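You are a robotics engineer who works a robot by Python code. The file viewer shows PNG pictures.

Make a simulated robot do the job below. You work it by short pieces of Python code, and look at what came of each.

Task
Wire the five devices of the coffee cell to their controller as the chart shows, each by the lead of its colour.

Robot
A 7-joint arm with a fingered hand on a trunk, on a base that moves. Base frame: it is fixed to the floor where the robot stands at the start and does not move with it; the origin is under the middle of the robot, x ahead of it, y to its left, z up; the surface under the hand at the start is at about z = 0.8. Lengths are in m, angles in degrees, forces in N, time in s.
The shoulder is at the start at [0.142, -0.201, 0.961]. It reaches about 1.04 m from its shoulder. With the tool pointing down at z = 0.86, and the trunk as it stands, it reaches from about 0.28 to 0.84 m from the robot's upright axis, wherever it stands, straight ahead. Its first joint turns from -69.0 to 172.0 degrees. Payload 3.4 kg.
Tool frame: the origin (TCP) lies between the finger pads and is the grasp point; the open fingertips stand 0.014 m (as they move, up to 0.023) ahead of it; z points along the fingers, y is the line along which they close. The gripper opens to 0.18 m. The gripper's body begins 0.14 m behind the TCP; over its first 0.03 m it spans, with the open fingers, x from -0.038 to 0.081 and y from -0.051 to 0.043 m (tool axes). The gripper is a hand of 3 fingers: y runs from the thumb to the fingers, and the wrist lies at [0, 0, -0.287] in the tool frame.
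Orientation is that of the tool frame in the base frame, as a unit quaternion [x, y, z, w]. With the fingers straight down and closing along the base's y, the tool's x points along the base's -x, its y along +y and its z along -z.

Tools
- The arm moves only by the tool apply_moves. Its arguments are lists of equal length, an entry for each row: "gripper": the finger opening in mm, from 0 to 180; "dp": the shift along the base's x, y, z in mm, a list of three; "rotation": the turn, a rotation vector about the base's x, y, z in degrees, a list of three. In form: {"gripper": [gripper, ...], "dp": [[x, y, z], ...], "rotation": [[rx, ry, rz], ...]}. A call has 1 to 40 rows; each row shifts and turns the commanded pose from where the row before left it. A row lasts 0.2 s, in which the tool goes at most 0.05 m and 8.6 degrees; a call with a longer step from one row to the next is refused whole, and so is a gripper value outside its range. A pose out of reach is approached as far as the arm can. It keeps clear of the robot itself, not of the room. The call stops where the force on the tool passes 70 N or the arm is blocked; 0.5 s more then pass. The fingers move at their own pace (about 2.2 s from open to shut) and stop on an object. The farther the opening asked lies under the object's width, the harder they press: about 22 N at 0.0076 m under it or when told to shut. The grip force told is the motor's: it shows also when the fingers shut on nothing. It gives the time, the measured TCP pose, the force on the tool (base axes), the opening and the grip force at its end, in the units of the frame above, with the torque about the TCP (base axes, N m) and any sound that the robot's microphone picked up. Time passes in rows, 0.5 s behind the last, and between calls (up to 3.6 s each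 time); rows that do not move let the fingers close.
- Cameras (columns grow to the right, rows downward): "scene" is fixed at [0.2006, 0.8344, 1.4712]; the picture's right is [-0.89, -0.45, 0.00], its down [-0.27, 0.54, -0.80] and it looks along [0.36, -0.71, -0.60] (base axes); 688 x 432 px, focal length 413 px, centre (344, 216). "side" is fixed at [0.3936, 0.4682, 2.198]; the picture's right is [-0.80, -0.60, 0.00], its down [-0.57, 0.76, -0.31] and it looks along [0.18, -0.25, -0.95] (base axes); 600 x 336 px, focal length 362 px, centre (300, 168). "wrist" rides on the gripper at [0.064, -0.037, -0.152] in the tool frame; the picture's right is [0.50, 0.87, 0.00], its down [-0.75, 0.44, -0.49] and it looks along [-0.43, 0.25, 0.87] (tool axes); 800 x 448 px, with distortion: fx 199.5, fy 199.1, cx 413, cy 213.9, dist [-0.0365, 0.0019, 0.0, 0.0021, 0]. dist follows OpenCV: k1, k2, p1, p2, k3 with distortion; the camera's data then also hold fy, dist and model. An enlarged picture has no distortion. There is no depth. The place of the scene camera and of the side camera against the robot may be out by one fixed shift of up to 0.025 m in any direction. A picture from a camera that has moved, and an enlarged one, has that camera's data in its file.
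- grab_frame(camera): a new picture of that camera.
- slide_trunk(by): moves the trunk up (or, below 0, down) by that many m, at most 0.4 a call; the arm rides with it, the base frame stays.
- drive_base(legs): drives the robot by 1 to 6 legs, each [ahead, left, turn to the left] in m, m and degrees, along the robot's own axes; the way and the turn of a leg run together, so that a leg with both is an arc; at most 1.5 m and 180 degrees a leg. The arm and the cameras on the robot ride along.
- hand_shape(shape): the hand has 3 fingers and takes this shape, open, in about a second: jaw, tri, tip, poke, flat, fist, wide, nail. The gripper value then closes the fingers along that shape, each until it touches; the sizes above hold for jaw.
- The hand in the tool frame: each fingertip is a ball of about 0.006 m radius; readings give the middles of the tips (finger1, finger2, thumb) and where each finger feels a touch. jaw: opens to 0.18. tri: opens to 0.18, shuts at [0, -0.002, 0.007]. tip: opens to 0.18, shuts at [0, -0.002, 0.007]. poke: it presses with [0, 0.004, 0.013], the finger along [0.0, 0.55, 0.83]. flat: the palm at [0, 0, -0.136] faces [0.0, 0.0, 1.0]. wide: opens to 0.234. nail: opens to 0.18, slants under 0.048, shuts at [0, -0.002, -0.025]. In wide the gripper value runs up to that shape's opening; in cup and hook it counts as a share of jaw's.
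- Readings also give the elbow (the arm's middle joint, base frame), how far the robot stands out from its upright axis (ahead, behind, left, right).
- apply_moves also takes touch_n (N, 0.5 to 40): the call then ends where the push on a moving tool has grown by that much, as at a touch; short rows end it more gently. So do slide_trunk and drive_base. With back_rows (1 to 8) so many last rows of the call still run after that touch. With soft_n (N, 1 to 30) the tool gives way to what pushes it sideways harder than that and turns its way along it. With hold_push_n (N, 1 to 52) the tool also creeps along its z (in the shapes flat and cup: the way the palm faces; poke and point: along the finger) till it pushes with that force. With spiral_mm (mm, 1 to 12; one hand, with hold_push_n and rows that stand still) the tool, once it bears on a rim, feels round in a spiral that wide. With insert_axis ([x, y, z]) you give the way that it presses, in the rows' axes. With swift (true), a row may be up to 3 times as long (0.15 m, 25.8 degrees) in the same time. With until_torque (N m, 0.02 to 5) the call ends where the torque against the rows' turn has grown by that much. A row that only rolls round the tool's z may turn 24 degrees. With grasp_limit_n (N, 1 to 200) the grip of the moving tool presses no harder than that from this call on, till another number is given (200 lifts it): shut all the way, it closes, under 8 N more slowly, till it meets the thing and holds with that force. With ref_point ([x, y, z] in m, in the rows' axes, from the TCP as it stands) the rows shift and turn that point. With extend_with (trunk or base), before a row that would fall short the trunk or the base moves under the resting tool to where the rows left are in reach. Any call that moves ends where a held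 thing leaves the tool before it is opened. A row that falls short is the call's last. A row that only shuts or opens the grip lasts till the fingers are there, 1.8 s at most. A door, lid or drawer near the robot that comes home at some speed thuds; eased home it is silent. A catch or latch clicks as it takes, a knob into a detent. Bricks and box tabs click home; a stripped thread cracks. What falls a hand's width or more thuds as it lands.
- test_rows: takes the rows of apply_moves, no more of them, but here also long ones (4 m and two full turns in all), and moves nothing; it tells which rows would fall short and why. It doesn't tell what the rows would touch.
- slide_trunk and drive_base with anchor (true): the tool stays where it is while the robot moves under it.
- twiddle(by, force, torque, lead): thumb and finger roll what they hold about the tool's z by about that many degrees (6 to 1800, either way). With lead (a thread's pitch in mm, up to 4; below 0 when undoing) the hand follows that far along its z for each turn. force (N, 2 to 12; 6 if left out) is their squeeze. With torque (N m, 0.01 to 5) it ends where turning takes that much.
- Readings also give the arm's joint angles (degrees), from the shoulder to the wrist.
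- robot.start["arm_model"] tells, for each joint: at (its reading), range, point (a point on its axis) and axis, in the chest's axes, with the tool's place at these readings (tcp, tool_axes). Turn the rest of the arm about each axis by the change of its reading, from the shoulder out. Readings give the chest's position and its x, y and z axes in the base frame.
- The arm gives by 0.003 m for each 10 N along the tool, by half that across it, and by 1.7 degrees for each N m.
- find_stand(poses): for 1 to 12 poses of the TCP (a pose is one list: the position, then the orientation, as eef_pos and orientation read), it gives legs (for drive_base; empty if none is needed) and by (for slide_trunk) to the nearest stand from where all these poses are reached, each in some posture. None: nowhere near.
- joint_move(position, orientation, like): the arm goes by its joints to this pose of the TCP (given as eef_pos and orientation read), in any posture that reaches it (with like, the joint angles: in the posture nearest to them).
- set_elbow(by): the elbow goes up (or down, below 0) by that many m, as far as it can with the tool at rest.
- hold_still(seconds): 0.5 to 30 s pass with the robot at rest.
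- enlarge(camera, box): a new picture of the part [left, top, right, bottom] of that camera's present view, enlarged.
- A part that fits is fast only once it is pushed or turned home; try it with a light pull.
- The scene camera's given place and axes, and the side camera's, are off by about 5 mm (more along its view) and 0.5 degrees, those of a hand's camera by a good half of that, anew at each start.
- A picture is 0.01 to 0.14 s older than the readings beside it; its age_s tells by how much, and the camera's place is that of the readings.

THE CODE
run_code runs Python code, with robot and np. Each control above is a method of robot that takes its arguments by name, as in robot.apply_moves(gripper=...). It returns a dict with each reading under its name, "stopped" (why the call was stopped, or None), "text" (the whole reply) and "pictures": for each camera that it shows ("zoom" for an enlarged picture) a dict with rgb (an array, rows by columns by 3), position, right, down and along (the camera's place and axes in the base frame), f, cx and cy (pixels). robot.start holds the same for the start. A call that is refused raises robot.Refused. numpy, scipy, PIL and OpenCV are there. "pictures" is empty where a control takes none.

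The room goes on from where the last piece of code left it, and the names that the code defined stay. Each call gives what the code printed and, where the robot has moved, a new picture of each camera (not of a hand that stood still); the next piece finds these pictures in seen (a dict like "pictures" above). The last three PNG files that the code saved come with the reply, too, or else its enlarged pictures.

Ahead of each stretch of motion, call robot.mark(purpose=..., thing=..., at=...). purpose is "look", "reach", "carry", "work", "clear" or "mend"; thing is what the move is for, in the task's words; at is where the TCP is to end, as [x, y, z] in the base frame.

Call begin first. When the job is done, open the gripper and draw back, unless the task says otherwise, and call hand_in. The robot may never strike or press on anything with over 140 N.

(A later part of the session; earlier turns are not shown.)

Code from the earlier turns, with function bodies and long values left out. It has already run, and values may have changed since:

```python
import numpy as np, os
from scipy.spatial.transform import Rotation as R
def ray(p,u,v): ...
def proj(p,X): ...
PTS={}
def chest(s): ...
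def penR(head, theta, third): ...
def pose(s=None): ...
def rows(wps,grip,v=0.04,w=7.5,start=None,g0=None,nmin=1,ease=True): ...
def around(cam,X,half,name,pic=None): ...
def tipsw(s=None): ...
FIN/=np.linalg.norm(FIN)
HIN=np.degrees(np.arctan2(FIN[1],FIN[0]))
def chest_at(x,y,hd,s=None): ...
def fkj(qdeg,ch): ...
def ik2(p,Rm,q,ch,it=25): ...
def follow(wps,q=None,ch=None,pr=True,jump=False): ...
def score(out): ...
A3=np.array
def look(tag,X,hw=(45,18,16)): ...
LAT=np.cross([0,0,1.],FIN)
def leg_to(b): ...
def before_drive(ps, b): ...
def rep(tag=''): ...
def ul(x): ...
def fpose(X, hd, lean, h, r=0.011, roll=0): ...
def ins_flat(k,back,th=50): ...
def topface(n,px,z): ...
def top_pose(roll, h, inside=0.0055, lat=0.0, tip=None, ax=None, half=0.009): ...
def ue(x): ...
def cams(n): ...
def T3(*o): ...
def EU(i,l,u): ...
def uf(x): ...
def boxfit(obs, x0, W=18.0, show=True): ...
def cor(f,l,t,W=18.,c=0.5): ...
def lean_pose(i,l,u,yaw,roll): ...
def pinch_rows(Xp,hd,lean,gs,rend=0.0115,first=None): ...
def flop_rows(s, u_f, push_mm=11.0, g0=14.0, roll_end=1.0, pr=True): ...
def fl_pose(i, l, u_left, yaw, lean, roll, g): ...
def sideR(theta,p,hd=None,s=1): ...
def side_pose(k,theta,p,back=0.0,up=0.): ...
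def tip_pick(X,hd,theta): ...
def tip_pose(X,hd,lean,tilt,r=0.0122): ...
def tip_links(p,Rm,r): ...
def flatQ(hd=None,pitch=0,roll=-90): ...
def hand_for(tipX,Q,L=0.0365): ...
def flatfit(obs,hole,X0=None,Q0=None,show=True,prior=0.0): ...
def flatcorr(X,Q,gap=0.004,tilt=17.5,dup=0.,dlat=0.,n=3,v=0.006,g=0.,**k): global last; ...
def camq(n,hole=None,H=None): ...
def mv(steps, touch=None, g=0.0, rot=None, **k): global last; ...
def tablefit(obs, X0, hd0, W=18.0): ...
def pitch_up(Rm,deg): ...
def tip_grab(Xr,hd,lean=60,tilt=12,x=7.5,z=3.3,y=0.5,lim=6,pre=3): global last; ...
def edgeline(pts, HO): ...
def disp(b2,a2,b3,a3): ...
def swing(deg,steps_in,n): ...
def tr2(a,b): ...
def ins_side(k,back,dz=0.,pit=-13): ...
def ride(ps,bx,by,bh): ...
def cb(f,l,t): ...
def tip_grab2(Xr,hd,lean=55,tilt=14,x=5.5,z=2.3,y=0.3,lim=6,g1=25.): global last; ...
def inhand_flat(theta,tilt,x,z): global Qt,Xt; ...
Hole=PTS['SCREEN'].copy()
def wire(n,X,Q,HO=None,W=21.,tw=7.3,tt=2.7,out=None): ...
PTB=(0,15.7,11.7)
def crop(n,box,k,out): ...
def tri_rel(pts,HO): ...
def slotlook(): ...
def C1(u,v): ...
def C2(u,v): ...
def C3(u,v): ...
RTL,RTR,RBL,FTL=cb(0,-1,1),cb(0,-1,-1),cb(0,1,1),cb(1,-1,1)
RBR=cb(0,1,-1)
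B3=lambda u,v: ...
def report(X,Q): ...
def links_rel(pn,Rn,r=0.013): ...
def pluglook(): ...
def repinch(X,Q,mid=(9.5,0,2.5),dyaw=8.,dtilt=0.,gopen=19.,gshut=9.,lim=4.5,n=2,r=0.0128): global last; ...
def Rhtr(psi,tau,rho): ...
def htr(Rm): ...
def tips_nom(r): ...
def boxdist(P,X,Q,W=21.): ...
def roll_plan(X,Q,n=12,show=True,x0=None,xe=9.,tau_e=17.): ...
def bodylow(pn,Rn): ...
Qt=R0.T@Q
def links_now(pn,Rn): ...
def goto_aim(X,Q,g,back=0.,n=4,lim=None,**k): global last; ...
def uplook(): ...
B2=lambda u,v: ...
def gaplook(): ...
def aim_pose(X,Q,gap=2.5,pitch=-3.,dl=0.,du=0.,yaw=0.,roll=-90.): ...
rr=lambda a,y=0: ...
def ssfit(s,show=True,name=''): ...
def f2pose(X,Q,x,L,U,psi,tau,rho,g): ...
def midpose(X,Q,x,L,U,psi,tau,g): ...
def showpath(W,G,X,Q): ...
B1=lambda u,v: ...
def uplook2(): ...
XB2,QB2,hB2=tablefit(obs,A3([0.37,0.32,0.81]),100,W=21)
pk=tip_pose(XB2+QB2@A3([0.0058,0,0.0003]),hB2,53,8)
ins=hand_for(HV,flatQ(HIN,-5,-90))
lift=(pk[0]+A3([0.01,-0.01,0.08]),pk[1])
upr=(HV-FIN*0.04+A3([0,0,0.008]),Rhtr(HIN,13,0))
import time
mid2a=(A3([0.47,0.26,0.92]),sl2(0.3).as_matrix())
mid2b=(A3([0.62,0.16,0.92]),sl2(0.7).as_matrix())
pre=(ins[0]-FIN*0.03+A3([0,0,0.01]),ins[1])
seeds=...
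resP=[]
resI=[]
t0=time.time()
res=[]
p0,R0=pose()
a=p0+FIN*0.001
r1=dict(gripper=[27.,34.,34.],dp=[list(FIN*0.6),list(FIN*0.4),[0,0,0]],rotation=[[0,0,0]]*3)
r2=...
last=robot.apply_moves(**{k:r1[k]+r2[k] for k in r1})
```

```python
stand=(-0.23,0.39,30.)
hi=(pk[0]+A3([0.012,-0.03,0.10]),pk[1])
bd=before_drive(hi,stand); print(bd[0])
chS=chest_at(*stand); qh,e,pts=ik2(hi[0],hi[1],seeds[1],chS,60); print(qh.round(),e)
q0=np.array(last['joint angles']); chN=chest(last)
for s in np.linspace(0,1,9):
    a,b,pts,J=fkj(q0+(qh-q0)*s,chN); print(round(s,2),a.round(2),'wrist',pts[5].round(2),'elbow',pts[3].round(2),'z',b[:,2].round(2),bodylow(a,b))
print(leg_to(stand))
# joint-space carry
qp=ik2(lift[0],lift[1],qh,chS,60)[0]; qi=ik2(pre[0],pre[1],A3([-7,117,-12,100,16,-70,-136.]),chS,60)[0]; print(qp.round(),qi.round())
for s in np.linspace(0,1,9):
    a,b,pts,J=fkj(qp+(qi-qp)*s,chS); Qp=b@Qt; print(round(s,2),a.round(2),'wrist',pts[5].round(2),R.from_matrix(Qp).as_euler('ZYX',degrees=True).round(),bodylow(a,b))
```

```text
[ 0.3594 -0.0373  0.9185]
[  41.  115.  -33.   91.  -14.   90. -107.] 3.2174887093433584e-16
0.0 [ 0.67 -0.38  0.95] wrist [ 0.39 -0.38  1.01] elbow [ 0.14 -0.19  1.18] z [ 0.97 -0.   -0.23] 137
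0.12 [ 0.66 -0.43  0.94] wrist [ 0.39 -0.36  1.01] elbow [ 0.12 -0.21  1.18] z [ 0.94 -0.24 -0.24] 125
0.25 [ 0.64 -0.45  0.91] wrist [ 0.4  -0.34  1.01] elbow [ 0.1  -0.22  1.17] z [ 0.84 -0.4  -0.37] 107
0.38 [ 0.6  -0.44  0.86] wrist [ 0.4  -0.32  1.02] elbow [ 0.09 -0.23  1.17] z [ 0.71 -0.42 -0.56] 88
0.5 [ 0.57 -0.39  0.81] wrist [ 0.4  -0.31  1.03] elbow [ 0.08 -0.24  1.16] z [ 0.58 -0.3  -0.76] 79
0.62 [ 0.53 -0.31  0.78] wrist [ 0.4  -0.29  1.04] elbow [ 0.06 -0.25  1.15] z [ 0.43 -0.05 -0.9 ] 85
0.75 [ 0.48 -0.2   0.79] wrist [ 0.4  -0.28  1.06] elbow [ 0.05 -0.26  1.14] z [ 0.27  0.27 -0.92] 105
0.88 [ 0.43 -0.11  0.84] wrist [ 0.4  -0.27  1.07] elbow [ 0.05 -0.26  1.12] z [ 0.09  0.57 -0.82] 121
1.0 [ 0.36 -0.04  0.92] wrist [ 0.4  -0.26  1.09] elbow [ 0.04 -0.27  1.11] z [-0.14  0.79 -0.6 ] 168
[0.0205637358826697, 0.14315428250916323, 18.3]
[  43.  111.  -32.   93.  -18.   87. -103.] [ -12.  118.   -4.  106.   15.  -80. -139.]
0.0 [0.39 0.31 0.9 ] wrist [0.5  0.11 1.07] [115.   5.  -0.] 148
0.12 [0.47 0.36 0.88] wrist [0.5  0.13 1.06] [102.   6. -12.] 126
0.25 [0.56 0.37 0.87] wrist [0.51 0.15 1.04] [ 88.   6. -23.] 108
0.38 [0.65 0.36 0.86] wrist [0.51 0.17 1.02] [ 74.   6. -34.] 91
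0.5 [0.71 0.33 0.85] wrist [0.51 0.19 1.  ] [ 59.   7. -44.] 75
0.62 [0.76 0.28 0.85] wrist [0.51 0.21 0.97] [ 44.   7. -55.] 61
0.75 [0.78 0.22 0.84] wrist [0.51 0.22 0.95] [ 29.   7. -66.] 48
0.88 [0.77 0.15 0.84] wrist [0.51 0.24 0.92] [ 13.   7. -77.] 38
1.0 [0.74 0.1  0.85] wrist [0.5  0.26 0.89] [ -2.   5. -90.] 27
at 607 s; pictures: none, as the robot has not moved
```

```python
out=[]
for hh in (50,65,80):
  for ln in (50,62,74):
    for P in ([0.52,0.2,0.98],[0.5,0.22,1.03],[0.58,0.17,0.98]):
        v=(A3(P),penR(hh,ln,'thumb'))
        qv,e,pts=ik2(v[0],v[1],A3([20,110,-20,90,-20,35,-90.]),chS,60)
        zs=[fkj(q0+(qv-q0)*s,chN)[0] for s in np.linspace(0,1,9)]
        out.append((round(min(z[2] for z in zs),3),hh,ln,P,qv.round(),round(e,4),round(min(z[1] for z in zs),2)))
out.sort(key=lambda r:-r[0])
for r in out: print(r)
```

```text
(np.float64(0.947), 50, 50, [0.5, 0.22, 1.03], array([ 75., 125., -42.,  99., -36.,  59., -40.]), np.float64(0.0), np.float64(-0.43))
(np.float64(0.947), 50, 62, [0.5, 0.22, 1.03], array([ 84., 128., -56., 106., -26.,  47., -53.]), np.float64(0.0), np.float64(-0.44))
(np.float64(0.947), 50, 74, [0.5, 0.22, 1.03], array([ 93., 129., -70., 113., -12.,  36., -70.]), np.float64(0.0), np.float64(-0.45))
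(np.float64(0.947), 65, 50, [0.5, 0.22, 1.03], array([ 68., 121., -40.,  90., -26.,  69., -60.]), np.float64(0.0), np.float64(-0.46))
(np.float64(0.946), 50, 50, [0.52, 0.2, 0.98], array([ 73., 126., -50., 100., -31.,  53., -51.]), np.float64(0.0), np.float64(-0.45))
(np.float64(0.943), 65, 62, [0.5, 0.22, 1.03], array([ 78., 122., -54.,  95., -15.,  61., -70.]), np.float64(0.0), np.float64(-0.47))
(np.float64(0.936), 50, 62, [0.52, 0.2, 0.98], array([ 82., 128., -64., 106., -18.,  42., -65.]), np.float64(0.0), np.float64(-0.46))
(np.float64(0.935), 50, 50, [0.58, 0.17, 0.98], array([ 60., 122., -46.,  87., -23.,  55., -60.]), np.float64(0.0), np.float64(-0.47))
(np.float64(0.923), 50, 62, [0.58, 0.17, 0.98], array([ 72., 122., -59.,  94., -11.,  46., -72.]), np.float64(0.0), np.float64(-0.48))
(np.float64(0.923), 65, 74, [0.5, 0.22, 1.03], array([ 86., 123., -67., 101.,  -3.,  55., -83.]), np.float64(0.0), np.float64(-0.48))
(np.float64(0.923), 80, 50, [0.5, 0.22, 1.03], array([ 54., 118., -32.,  79., -19.,  82., -76.]), np.float64(0.0), np.float64(-0.48))
(np.float64(0.919), 50, 74, [0.52, 0.2, 0.98], array([ 92., 128., -77., 112.,  -4.,  35., -83.]), np.float64(0.0), np.float64(-0.47))
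(np.float64(0.916), 65, 50, [0.52, 0.2, 0.98], array([ 66., 121., -47.,  89., -22.,  65., -69.]), np.float64(0.0), np.float64(-0.48))
(np.float64(0.906), 50, 74, [0.58, 0.17, 0.98], array([ 83., 121., -73., 100.,   3.,  39., -89.]), np.float64(0.0), np.float64(-0.49))
(np.float64(0.905), 65, 50, [0.58, 0.17, 0.98], array([ 51., 117., -38.,  74., -17.,  70., -75.]), np.float64(0.0), np.float64(-0.5))
(np.float64(0.902), 80, 62, [0.5, 0.22, 1.03], array([ 65., 116., -45.,  82., -10.,  78., -82.]), np.float64(0.0), np.float64(-0.49))
(np.float64(0.899), 65, 62, [0.52, 0.2, 0.98], array([ 76., 121., -61.,  94., -11.,  59., -80.]), np.float64(0.0), np.float64(-0.49))
(np.float64(0.888), 65, 62, [0.58, 0.17, 0.98], array([ 63., 115., -52.,  79.,  -7.,  65., -84.]), np.float64(0.0), np.float64(-0.52))
(np.float64(0.886), 80, 50, [0.52, 0.2, 0.98], array([ 53., 116., -38.,  77., -17.,  80., -83.]), np.float64(0.0), np.float64(-0.5))
(np.float64(0.877), 65, 74, [0.52, 0.2, 0.98], array([ 83., 121., -73.,  98.,   3.,  55., -93.]), np.float64(0.0), np.float64(-0.5))
(np.float64(0.877), 80, 50, [0.58, 0.17, 0.98], array([ 30., 114., -24.,  59., -11.,  87., -90.]), np.float64(0.0), np.float64(-0.52))
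(np.float64(0.876), 80, 74, [0.5, 0.22, 1.03], array([ 74., 115., -58.,  86.,   1.,  74., -90.]), np.float64(0.0), np.float64(-0.51))
(np.float64(0.865), 65, 74, [0.58, 0.17, 0.98], array([ 72., 114., -65.,  83.,   6.,  62., -95.]), np.float64(0.0), np.float64(-0.53))
(np.float64(0.863), 80, 62, [0.52, 0.2, 0.98], array([ 63., 114., -51.,  80.,  -7.,  77., -90.]), np.float64(0.0), np.float64(-0.51))
(np.float64(0.854), 80, 62, [0.58, 0.17, 0.98], array([ 40., 108., -31.,  60.,  -6.,  86., -92.]), np.float64(0.0), np.float64(-0.53))
(np.float64(0.834), 80, 74, [0.52, 0.2, 0.98], array([ 70., 113., -63.,  83.,   4.,  76., -98.]), np.float64(0.0), np.float64(-0.53))
(np.float64(0.828), 80, 74, [0.58, 0.17, 0.98], array([ 53., 103., -44.,  62.,   2.,  85., -96.]), np.float64(0.0), np.float64(-0.55))
at 607 s; pictures: none, as the robot has not moved
```

```python
Hole=PTS['VIDEO'].copy()
hov=(pk[0]+A3([0,0,0.025]),pk[1])
robot.mark(purpose="reach",thing="second plug of the blue lead",at=[float(x) for x in hov[0]])
v=(A3([0.51,0.21,0.99]),penR(65,50,'thumb')); bd=before_drive(v,stand)
last=robot.joint_move(position=[float(x) for x in bd[0]],orientation=[float(x) for x in R.from_matrix(bd[1]).as_quat()],like=[45,116,-25,90,-28,64,-66]); rep('via'); print(last['joint angles'])
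last=robot.drive_base(legs=[leg_to(stand)]); rep('drive'); print(last['robot x, y, heading'],last['joint angles'])
rw=rows([(hov[0]+A3([0.02,-0.02,0.05]),penR(hB2+2,53,'thumb')),hov],33,v=0.035)
t=robot.test_rows(**rw); print(t['text'])
```

```text
via None [0.4488, -0.1533, 0.9908] [-0.7, -0.3, 0.0] ['clock: 611.3', 'opening: 0.0352', 'grasp_force: 0.2', 'fingertips: [[0.0199, 0.0131, 0.0063], [-0.0195, 0.011, 0.0074], [-0.0002, -0.0228, 0.0073]]']
[65.5, 124.0, -46.4, 92.6, -20.2, 64.4, -67.8]
drive None [0.51, 0.2104, 0.9888] [-0.2, -0.2, 1.1] ['clock: 613.4', 'opening: 0.0352', 'grasp_force: 0.1', 'fingertips: [[0.0199, 0.0131, 0.0063], [-0.0195, 0.011, 0.0074], [-0.0002, -0.0228, 0.0073]]']
[-0.2235, 0.392, 30.1] [65.5, 124.0, -46.5, 92.6, -20.3, 64.4, -67.8]
every row is in reach
fingertips at the last pose, as now bent (base frame): [[0.396, 0.331, 0.831], [0.36, 0.313, 0.832], [0.368, 0.34, 0.859]]
at 613 s; pictures: scene, wrist, side
```

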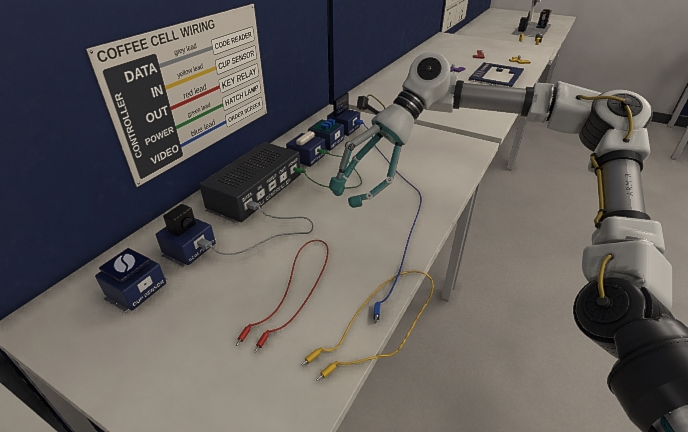

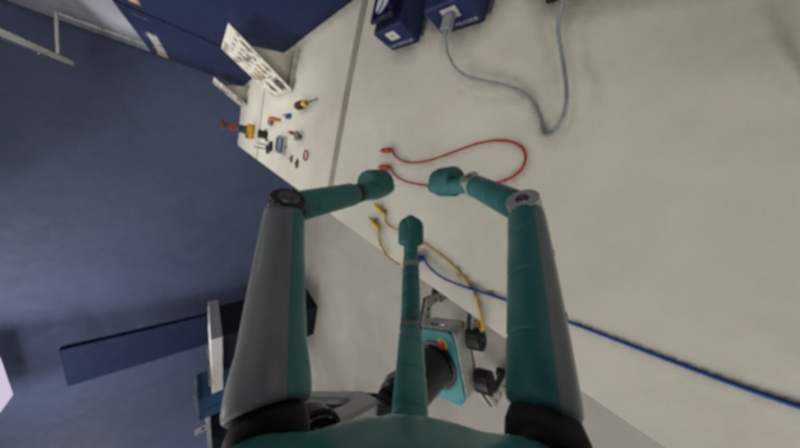

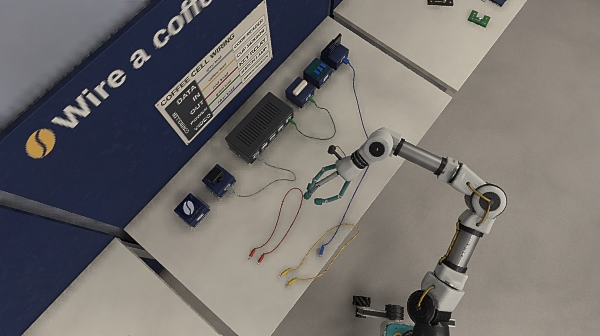

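```python
hov=tip_pose(XB2+QB2@A3([0.0058,0,0.0003])+A3([0,0,0.024]),hB2,53,8,r=0.022)
rw=rows([(hov[0]+A3([0.02,-0.02,0.05]),penR(hB2+2,53,'thumb')),hov],33,v=0.035)
last=robot.apply_moves(**rw); rep('hover'); print(last['joint angles'])
seen=dict(last['pictures']) if last.get('pictures') else seen
Xc=XB2+QB2@A3([0.015,0,0])
around('wrist',Xc,45,'b1',last['pictures']['wrist']); around('scene',Xc,20,'b2',last['pictures']['scene']); around('side',Xc,18,'b3',last['pictures']['side'])
for t in tipsw(): print((QB2.T@(t-XB2)*1000).round(1))
```

```text
hover None [0.3751, 0.3256, 0.8472] [-0.4, -0.3, -0.3] ['clock: 616.0', 'opening: 0.0322', 'grasp_force: 0.0', 'fingertips: [[0.0202, 0.0106, 0.0079], [-0.0195, 0.011, 0.0074], [-0.0007, -0.0218, 0.0064]]']
[64.1, 102.4, -48.2, 97.7, -28.4, 84.5, -96.7]
Traceback (most recent call last):
  File "code402", line 6, in <module>
    around('wrist',Xc,45,'b1',last['pictures']['wrist']); around('scene',Xc,20,'b2',last['pictures']['scene']); around('side',Xc,18,'b3',last['pictures']['side'])
                              ~~~~~~~~~~~~~~~~^^^^^^^^^
KeyError: 'wrist'
at 616 s; pictures: scene, wrist, side
```

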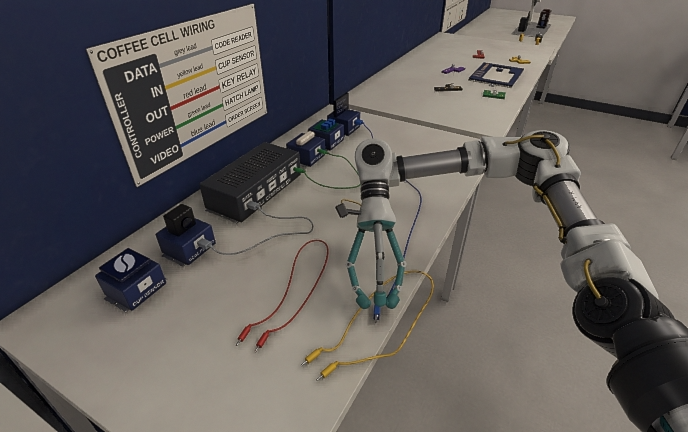

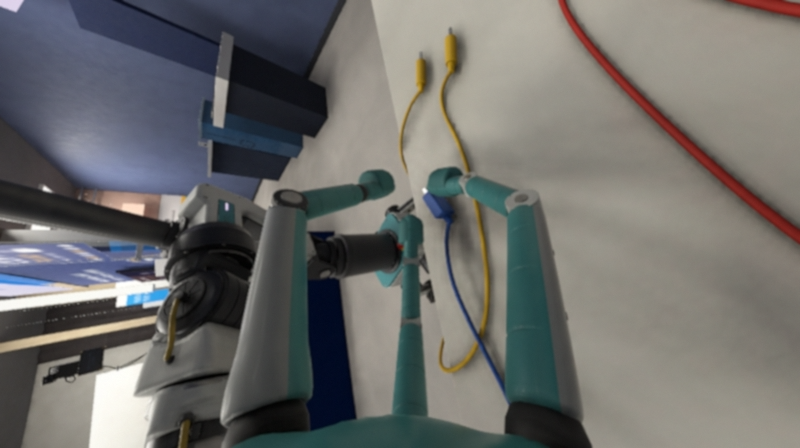

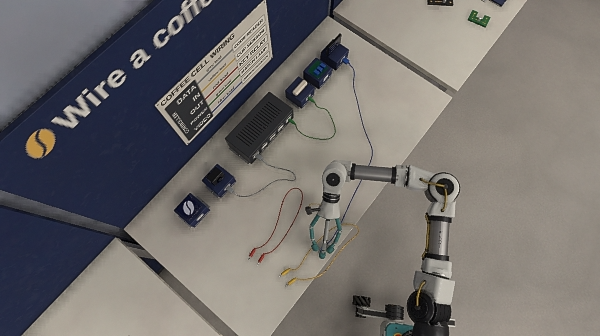

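```python
Xc=XB2+QB2@A3([0.015,0,0])
look('b',Xc,(45,22,20))
for t in tipsw(): print((QB2.T@(t-XB2)*1000).round(1))
for n in ('b1','b2','b3'):
    print(n,[proj(cams(n),t).round() for t in tipsw()],[proj(cams(n),XB2+QB2@A3(m)/1000).round() for m in (cb(0,-1,1),cb(0,1,1),cb(1,-1,1),cb(1,1,1),cb(0,-1,-1),cb(1,-1,-1))])
```

```text
[ 11.7 -18.6  23.6]
[ 5.7 20.7 23.7]
[26.9  4.5 50.5]
b1 [array([389.,  96.]), array([189., 405.]), array([-11., 121.])] [array([442., 288.]), array([387., 347.]), array([321., 114.]), array([272., 173.]), array([551., 301.]), array([431., 137.])]
b2 [array([210.,  58.]), array([519.,  51.]), array([395.,  26.])] [array([319.,  72.]), array([390.,  78.]), array([306., 229.]), array([378., 236.]), array([312., 172.]), array([299., 329.])]
b3 [array([232., 123.]), array([388., 145.]), array([310., 200.])] [array([294., 101.]), array([329., 112.]), array([267., 201.]), array([302., 212.]), array([290., 109.]), array([263., 207.])]
at 616 s; pictures: b1.png, b2.png, b3.png
```

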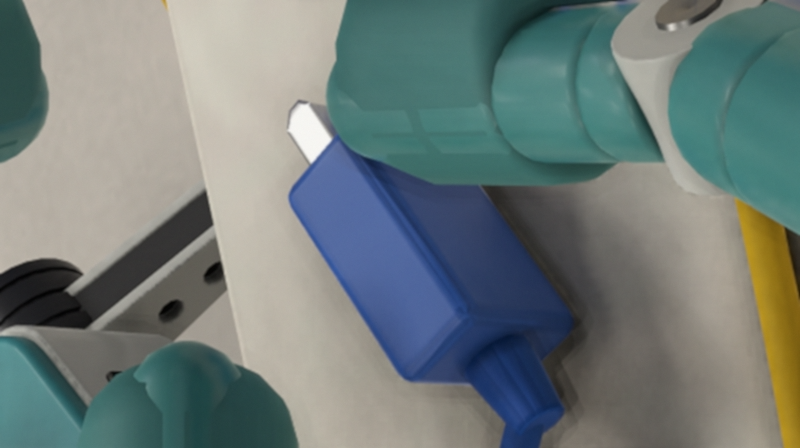

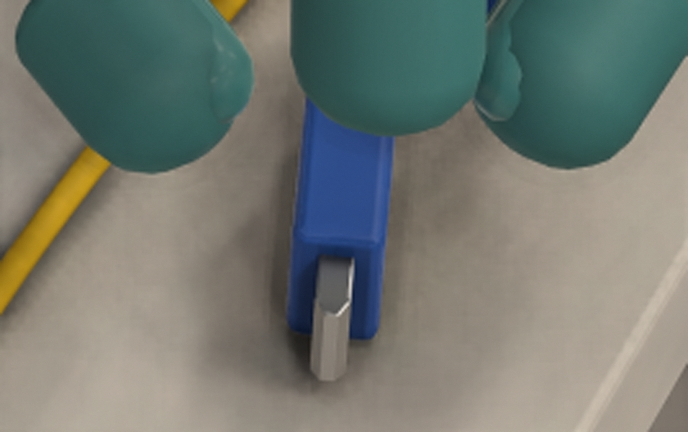

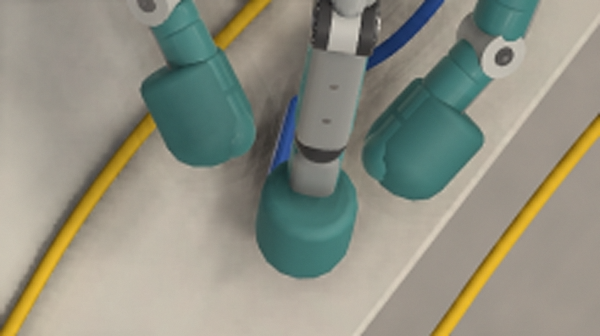

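```python
ob=[('b1',466,313,cb(0,-1,1)),('b1',408,378,cb(0,1,1)),('b1',338,140,cb(1,-1,1)),('b1',291,195,cb(1,1,1)),('b1',573,322,cb(0,-1,-1))]
Xw,Qw,hw_=tablefit(ob,XB2,hB2,W=21); print((QB2.T@(Xw-XB2)*1000).round(1))
# allow the height to be off, using the tips as seen from the fixed cameras
tp=tipsw()
for i,(u2,v2,u3,v3) in enumerate([(214,78,229,133),(510,80,387,158)]):
    A_=np.zeros((3,3)); b_=np.zeros(3)
    for n,u,v_ in (('b2',u2,v2),('b3',u3,v3)):
        o,d=ray(cams(n),u,v_); M=np.eye(3)-np.outer(d,d); A_+=M; b_+=M@o
    P=np.linalg.solve(A_,b_); print('tip',i,(QB2.T@(P-XB2)*1000).round(1),'reading',(QB2.T@(tp[i]-XB2)*1000).round(1))
print(uf)
Xb,Qb=boxfit(ob,(Xw,hw_,0,0),W=21); print((QB2.T@(Xb-XB2)*1000).round(1))
```

```text
rear [0.3814 0.314  0.8105] heading 110.9 rms 0.17
[-4.1 -0.5  0.1]
tip 0 [ 14.1 -18.2  22.5] reading [ 11.7 -18.6  23.6]
tip 1 [ 8.6 20.6 21.4] reading [ 5.7 20.7 23.7]
<function uf at 0x7f5bde0e7240>
rear [-428.4, 131.9, -69.1] [0.3811 0.3143 0.8099] yaw 112.7 pitch 0.7 roll -1.0 rms 0.16 cam shifts []
[-3.7 -0.3 -0.4]
at 616 s; pictures: none, as the robot has not moved
```

```python
tip_grab(Xw,hw_,lean=53,tilt=8,x=5.8,z=0.3,y=0.3,lim=4.5)
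print(last['text'])
pic=robot.grab_frame(camera='wrist')['pictures']['wrist']
around('wrist',Xw+Qw@A3([0.014,0,0]),48,'b1',pic); around('scene',Xc,22,'b2'); around('side',Xc,20,'b3')
```

```text
pinched None [0.3804, 0.3189, 0.8192] [0.1, 0.8, 0.9] ['clock: 618.6', 'opening: 0.0157', 'grasp_force: 4.7', 'fingertips: [[0.0111, 0.0061, 0.0065], [-0.0104, 0.0054, 0.0078], [-0.0001, -0.0122, 0.006]]', 'touch: [[0.0061, 0.0065, 0.0074], [-0.0058, 0.0057, 0.0061], [0.0, -0.0092, 0.0093]]']
[  8.  -11.6  -0. ]
[ 6.4  9.9 -0.3]
[16.9  1.1 14.9]
clock: 618.6
eef_pos: [0.3804, 0.3189, 0.8192]
orientation: [0.865, 0.225, -0.111, -0.435]
ft_force: [0.1, 0.8, 0.9]
mean force: [0.12, 0.15, 1.29]
moment: [0.07, 0.03, 0.0]
opening: 0.0157
grasp_force: 4.7
shape: tip
fingertips: [[0.0111, 0.0061, 0.0065], [-0.0104, 0.0054, 0.0078], [-0.0001, -0.0122, 0.006]]
touch: [[0.0061, 0.0065, 0.0074], [-0.0058, 0.0057, 0.0061], [0.0, -0.0092, 0.0093]]
joint angles: [62.9, 101.5, -50.9, 96.2, -28.9, 83.8, -101.1]
elbow: [0.1721, -0.0495, 1.0172]
joints allow a turn about the tool's z of: [330.0, -70.0]
trunk travel left (down, up): [-0.077, 0.465]
robot x, y, heading: [-0.2232, 0.3916, 30.1]
stands out: [0.574, 0.279, 0.268, 0.692]
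chest position: [-0.1166, 0.4502, 0.9709]
chest axes: [[0.7875, 0.4592, -0.4111], [-0.5012, 0.8653, 0.0064], [0.3587, 0.201, 0.9116]]
at 619 s; pictures: scene, wrist, side, b1.png, b2.png, b3.png
```

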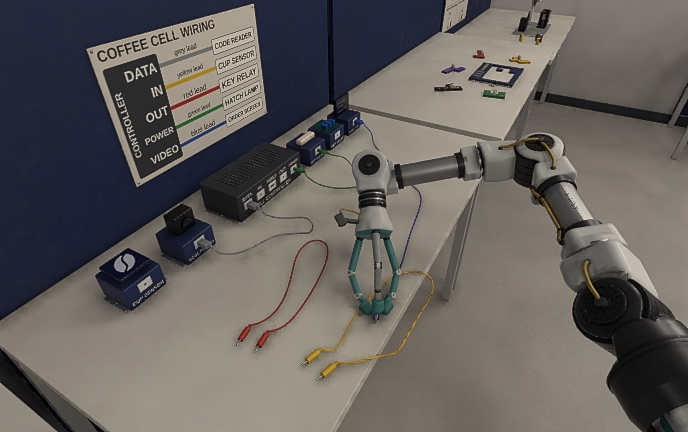

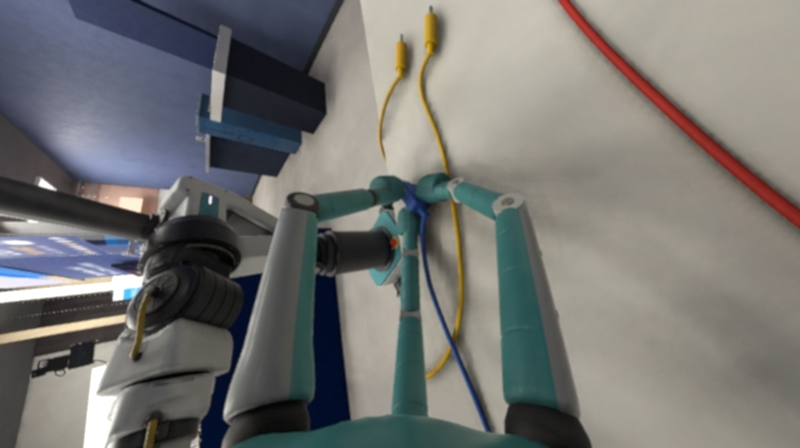

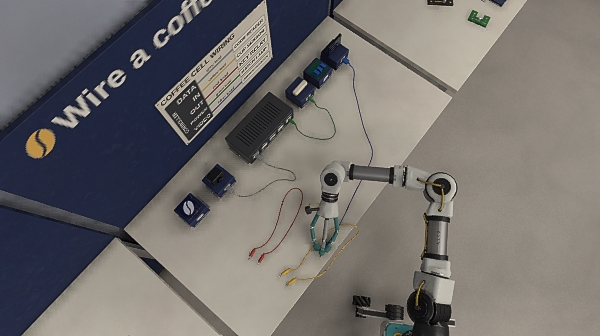

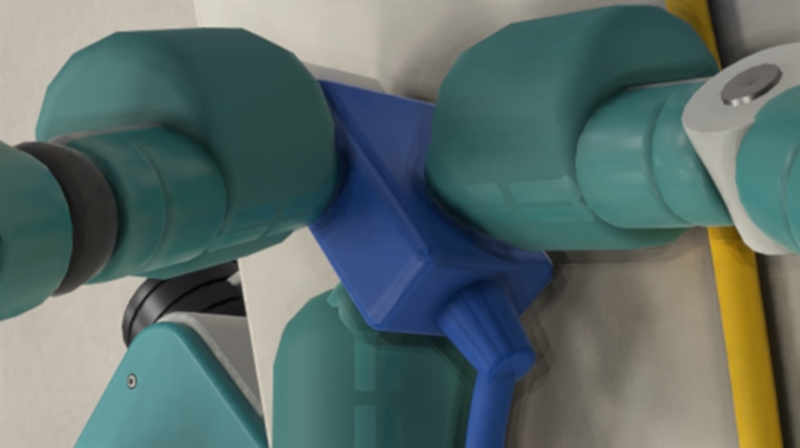

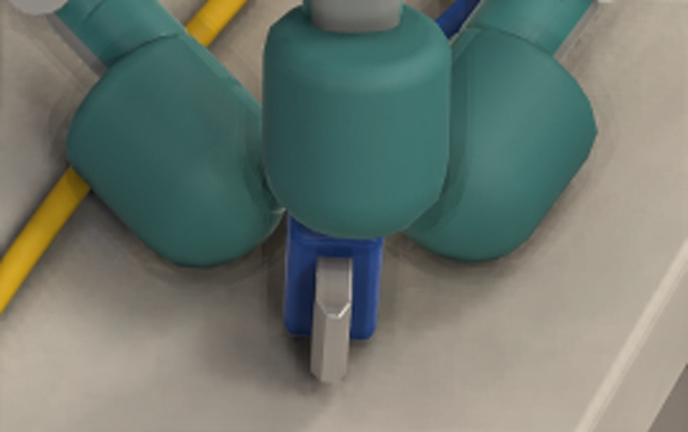

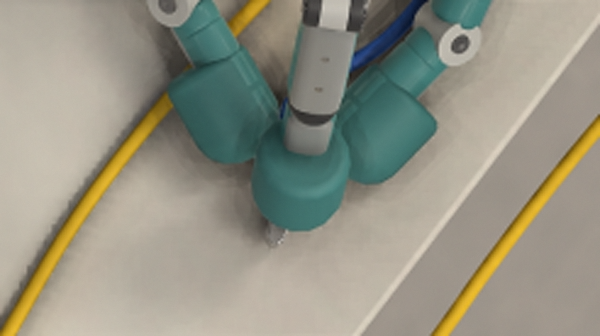

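```python
inhand_flat(56,6,8.5,1.5)
p0,R0=pose()
def hp(P,h,pit,ro): return (A3(P),flatQ(h,pit,ro)@Qt.T)
fin=hand_for(Hole-FIN*0.012+A3([0,0,0.002]),flatQ(HIN,-13,-90))
W=[(p0+A3([0.002,-0.002,0.03]),R0),hp([0.41,0.31,0.905],108,-2,-5),hp([0.50,0.29,0.935],86,-4,-23),hp([0.59,0.24,0.935],58,-6,-45),hp([0.67,0.17,0.915],28,-8,-67),(fin[0]-FIN*0.03+LAT*0.015+A3([0,0,0.03]),flatQ(5,-11,-84)@Qt.T),fin]
o=follow(W)
links_rel(*fin); print(bodylow(*fin))
rw=rows(W,0.,v=0.026,w=6); print(len(rw['dp']))
print(robot.test_rows(**rw)['text'])
```

```text
[ 63. 101. -47.  94. -29.  87. -98.] err 0.0 margin 28 elbow [ 0.17 -0.05  1.01] wrist [0.49 0.12 1.02]
[ 65. 102. -42.  91. -27.  87. -96.] err 0.0 margin 28 elbow [ 0.17 -0.05  1.02] wrist [0.49 0.09 1.08]
[ 72. 111. -49.  96. -28.  63. -97.] err 0.0 margin 36 elbow [ 0.11 -0.07  1.06] wrist [0.44 0.07 1.11]
[ 69. 121. -50. 107. -48.  27. -81.] err 0.0 margin 26 elbow [ 0.07 -0.06  1.1 ] wrist [0.39 0.1  1.09]
[ 18. 147. -44. 117. -17. -26. -84.] err 0.0297 margin 0 elbow [0.16 0.12 1.27] wrist [0.41 0.18 1.02]
[   1.  137.  -23.  112.   28.  -58. -131.] err 0.0 margin 2 elbow [0.25 0.12 1.2 ] wrist [0.49 0.25 0.96]
[ -11.  132.  -11.  103.   34.  -66. -141.] err 0.0 margin 15 elbow [0.29 0.12 1.15] wrist [0.54 0.27 0.93]
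   f1 [[-39.0, 1.0, 59.0], [-54.0, -0.0, 91.0], [-93.0, 20.0, 122.0]]
   f2 [[-46.0, 1.0, 37.0], [-78.0, -0.0, 21.0], [-128.0, 20.0, 21.0]]
   th [[-32.0, 17.0, 44.0], [-32.0, 53.0, 44.0], [-61.0, 97.0, 54.0]]
41
28
every row is in reach
fingertips at the last pose, as now bent (base frame): [[0.761, 0.088, 0.858], [0.755, 0.088, 0.837], [0.768, 0.102, 0.844]]
at 619 s; pictures: scene, wrist, side
```

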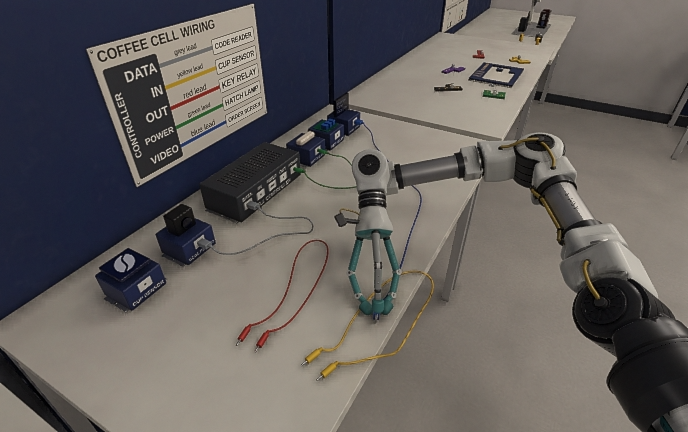

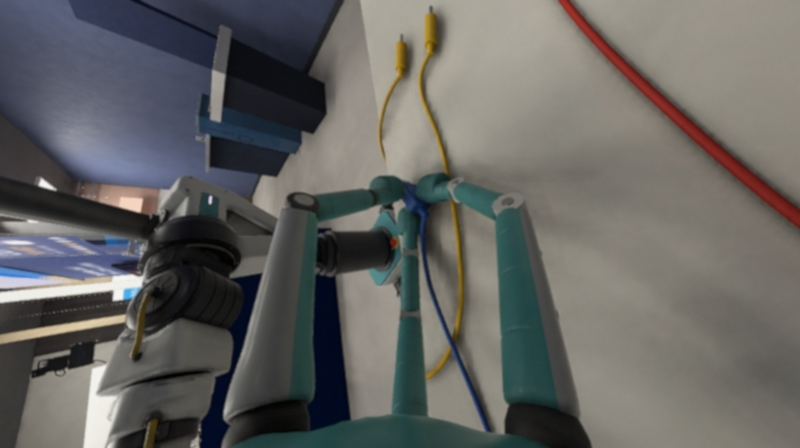

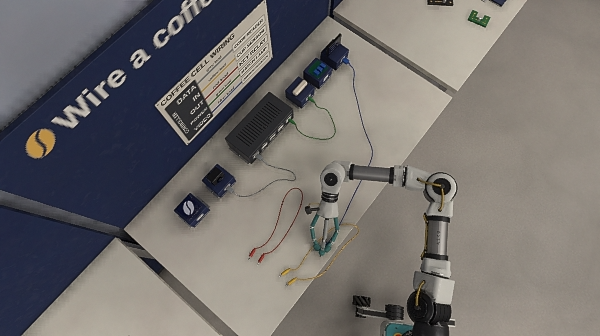

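```python
robot.mark(purpose="carry",thing="second plug of the blue lead to VIDEO",at=[float(x) for x in hand_for(Hole,flatQ(HIN,-3,-90))[0]])
last=robot.apply_moves(**rw,grasp_limit_n=4.5); rep('carried'); print(last['joint angles'])
pic=robot.grab_frame(camera='wrist')['pictures']['wrist']
Xl=Hole-FIN*0.022
around('wrist',Xl,55,'b1',pic); around('scene',Xl,22,'b2'); around('side',Xl,20,'b3')
```

```text
carried None [0.7548, 0.0952, 0.8503] [-0.1, 0.3, -0.7] ['clock: 625.7', 'opening: 0.0133', 'grasp_force: 4.6', 'fingertips: [[0.0098, 0.0052, 0.0054], [-0.01, 0.0046, 0.0071], [0.0002, -0.0096, 0.0068]]', 'touch: [[0.0066, 0.004, 0.0074], [-0.0053, 0.005, 0.006], [-0.0007, -0.0054, 0.0074]]']
[-11.4, 142.7, -19.8, 104.7, 37.0, -60.0, -130.9]
at 626 s; pictures: scene, wrist, side, b1.png, b2.png, b3.png
```

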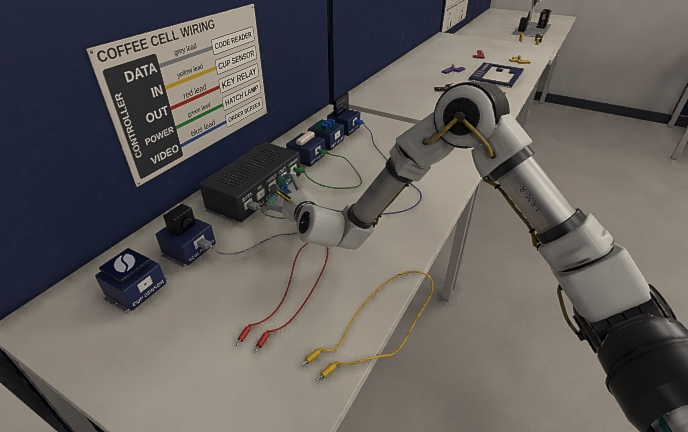

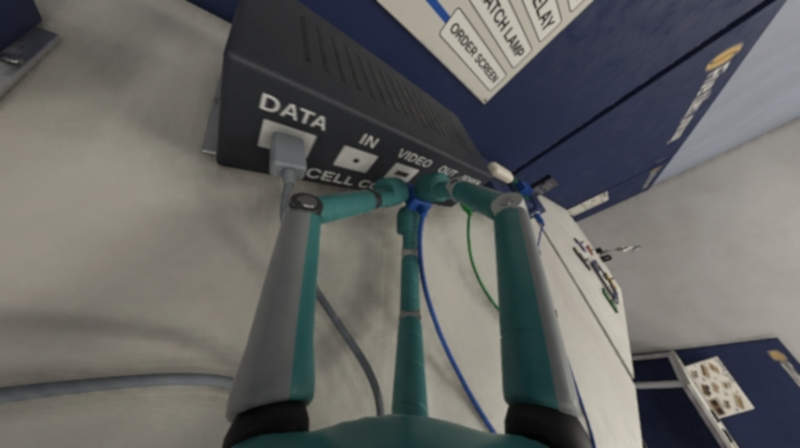

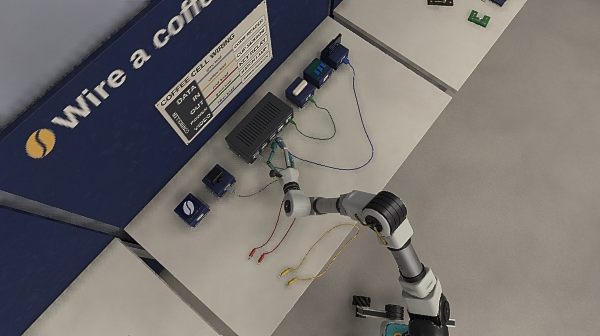

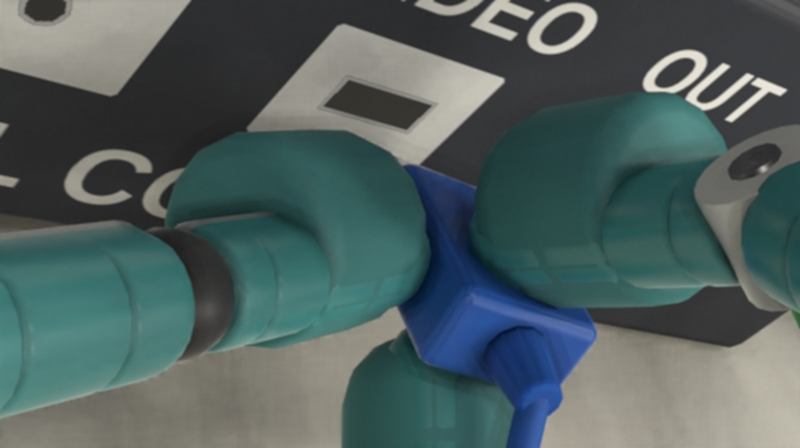

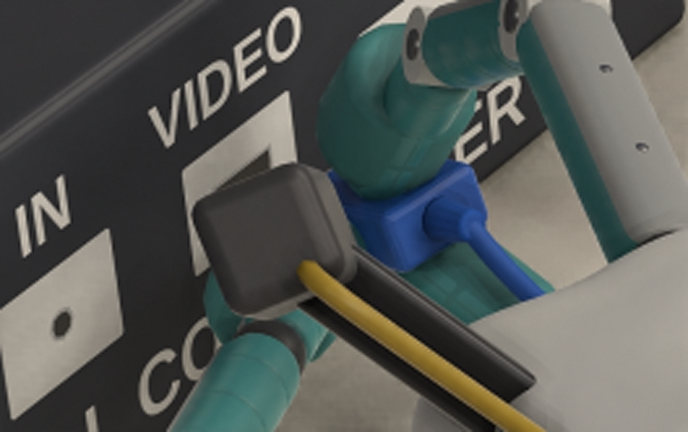

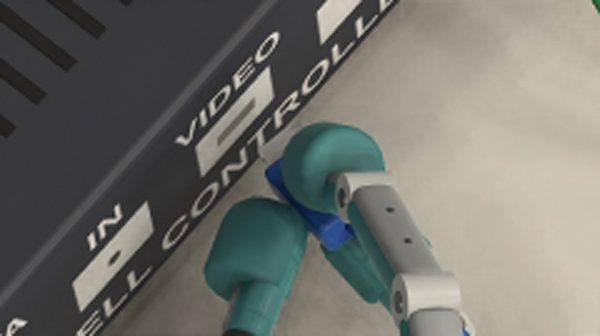

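```python
for k in 'PTB PTR PBR STR RTL RTR RBL RBR FTL FTR FBL SLOTC HO'.split():
    print(k,globals().get(k))
crop('b1',(220,0,620,224),2,'c1'); crop('b1',(360,200,640,420),3,'c2'); crop('b3',(170,50,400,270),3,'c3')
```

```text
PTB (0, 15.7, 11.7)
PTR (0, -14.2, 11.2)
PBR (0, -14.2, -11.4)
STR (-0.7, -6.3, 3.3)
RTL (0.5, -4.6, 10.0)
RTR (0.5, -4.6, -10.0)
RBL (0.5, 4.6, 10.0)
RBR (0.5, 4.6, -10.0)
FTL (26.5, -4.6, 10.0)
FTR (26.5, -4.6, -10.0)
FBL (26.5, 4.6, 10.0)
SLOTC (1.15, 0.3)
HO {'b1': (418.25, 68.25, (0, -14.2, -11.4)), 'b2': (245.5, 171.75, (0, 15.7, 11.7)), 'b3': (220.5, 151.25, (0, 15.7, 11.7))}
at 626 s; pictures: c1.png, c2.png, c3.png
```

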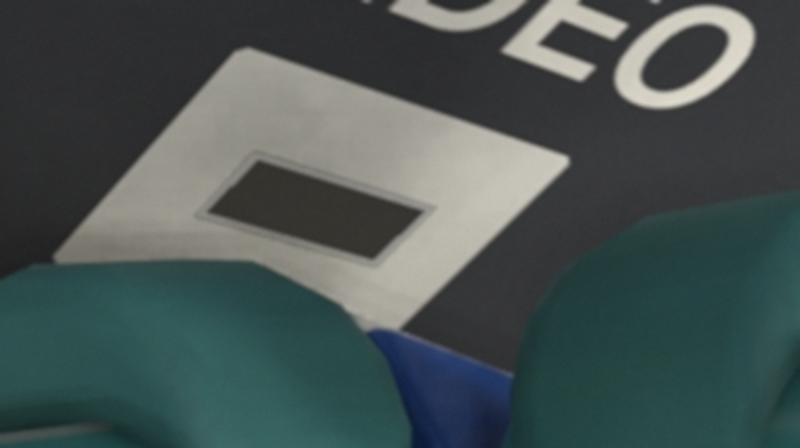

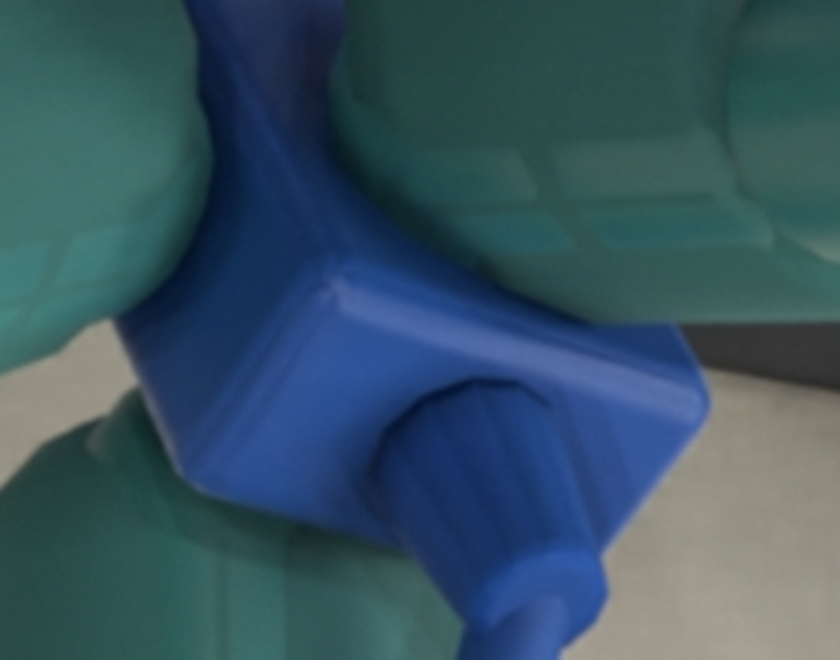

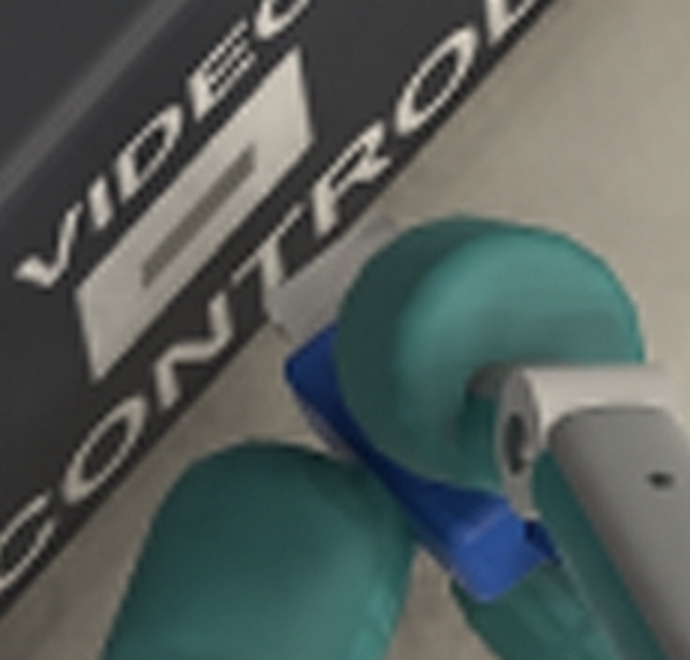

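```python
HO={'b1':(341,22.5,PTB),'b2':(181,168,PTB),'b3':(195,146,PTB)}
ob=[('b1',471,295,RTL),('b1',594,335,RTR),('b1',425,359.3,RBL),('b1',409,167.5,FTL),
('b2',388,212,RTL),('b2',472,165,RTR),('b2',399,266,RBL),('b2',486,217,RBR),('b2',331,174,FTL),
('b3',267.3,172.7,FTL),('b3',324,231.7,RTL),('b3',331.7,248.3,RBL)]
X,Q,T=flatfit(ob,HO)
def onpanel(n,u,v,off=0):
    o,d=ray(camq(n,HO),u,v); t=((Hole+FIN*off/1000-o)@FIN)/(d@FIN); P=o+d*t-Hole; return (A3([P@LAT,P[2]])*1000).round(1)
print('slot b1',[onpanel('b1',220+a/2,b/2,-0.7) for a,b in [(257,159),(424,211),(374,260),(207,212)]],'PTR',onpanel('b1',506,79.5),onpanel('b2',290,90),onpanel('b3',269.7,65.7),'slot b3',onpanel('b3',236.3,122,-0.7))
report(X,Q)
```

```text
tip in,left,up [-13.9  -5.4   2.7] yaw -16.8 pitch -14.1 roll -93.6 rms 1.07 | moved in hand [ 2.   5.3 -0.8] [ -2.9   1.7 -15.8]
res [0.2 1.7 1.  1.6 0.7 1.2 0.7 1.5 5.4 1.6 0.7 0.7]
slot b1 [array([8.6, 3.7]), array([-6.8,  3.6]), array([-6.7, -2.1]), array([ 8.7, -2. ])] PTR [-14.7  11.5] [-15.1  10.7] [-15.1  10.4] slot b3 [0.6 1.4]
[  5.9 -10.2  -1.6]
[ 6.3  9.6 -2.3]
[11.1  0.3 11.7]
corner [-12.5   1.5   2.4]
corner [-16.3 -12.    3.2]
tilt 19.0 tool z [ 0.76 -0.59 -0.27]
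at 626 s; pictures: none, as the robot has not moved
```

```python
ob2=[o for o in ob if not(o[0]=='b2' and o[3]==FTL)]+[('b3',170+268/3,50+293/3,(36.3,-1.3,6.0)),('b3',170+385/3,50+218/3,(36.3,-1.3,-6.0))]
X,Q,T=flatfit(ob2,HO)
report(X,Q)
p,Rm=pose(); Qn=Rm.T@Q; print('in hand lean/tilt/roll',R.from_matrix(Qn.T@penR(0,0,'thumb').T).as_euler('ZYX',degrees=True))
pn,Rn=aim_pose(X,Q,gap=3.,pitch=-8.); links_now(pn,Rn); print(bodylow(pn,Rn),Rn[:,2]); follow([(pn,Rn)])
```

```text
tip in,left,up [-12.5  -3.3   1. ] yaw -12.2 pitch -15.4 roll -91.3 rms 0.33 | moved in hand [ 2.9  4.6 -1.6] [ -0.6   2.5 -11.8]
res [0.2 0.8 0.9 0.3 0.7 0.5 0.7 0.8 0.2 0.6 0.5 0.4 0.7]
[  4.3 -10.9  -1.3]
[ 5.   8.9 -2.5]
[10.7 -0.3 11.3]
corner [-11.5   3.6   1. ]
corner [-14.4 -10.1   1.3]
tilt 19.0 tool z [ 0.76 -0.59 -0.27]
in hand lean/tilt/roll [ 10.1787 -67.249   -7.581 ]
   f1 [[-34.0, -0.0, 54.0], [-53.0, -5.0, 85.0], [-98.0, 6.0, 111.0]]
   f2 [[-38.0, -1.0, 36.0], [-66.0, -9.0, 15.0], [-119.0, 0.0, 8.0]]
   th [[-30.0, 13.0, 43.0], [-37.0, 48.0, 43.0], [-75.0, 87.0, 48.0]]
24 [ 0.8931 -0.4205 -0.1599]
[  -6.  128.  -22.  104.    9.  -62. -127.] err 0.0 margin 19 elbow [0.27 0.09 1.14] wrist [0.5  0.21 0.89]
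at 626 s; pictures: none, as the robot has not moved
```

```python
SLOTC=(0.95,0.7)
pn,Rn=aim_pose(X,Q,gap=2.5,pitch=-10.5,yaw=0.5); links_now(pn,Rn); print(bodylow(pn,Rn))
Xin=Rm.T@(X-p); Qin=Rm.T@Q
goto_aim(X,Q,9.5,n=5,lim=4.5,gap=2.5,pitch=-10.5,yaw=0.5); print(last['joint angles'])
def vlook(tag='b'):
    pic=robot.grab_frame(camera='wrist')['pictures']['wrist']; Xl=Hole-FIN*0.018
    around('wrist',Xl,48,tag+'1',pic); around('scene',Xl,20,tag+'2'); around('side',Xl,17,tag+'3')
vlook()
```

```text
f1 [[-33.0, -1.0, 56.0], [-50.0, -6.0, 87.0], [-95.0, 5.0, 116.0]]
   f2 [[-37.0, -2.0, 38.0], [-67.0, -10.0, 18.0], [-120.0, -1.0, 13.0]]
   th [[-30.0, 13.0, 45.0], [-37.0, 48.0, 45.0], [-75.0, 86.0, 52.0]]
31
 None [0.7635, 0.0918, 0.8456] [-0.2, -0.3, -0.1] ['clock: 627.3', 'opening: 0.0133', 'grasp_force: 4.0', 'fingertips: [[0.0098, 0.0052, 0.0054], [-0.01, 0.0046, 0.0071], [0.0002, -0.0096, 0.0068]]', 'touch: [[0.0059, 0.0045, 0.0071], [-0.0059, 0.0051, 0.0061], [0.0004, -0.0053, 0.0079]]']
[-3.6, 127.7, -22.2, 104.8, 11.3, -59.8, -131.0]
at 627 s; pictures: scene, wrist, side, b1.png, b2.png, b3.png
```

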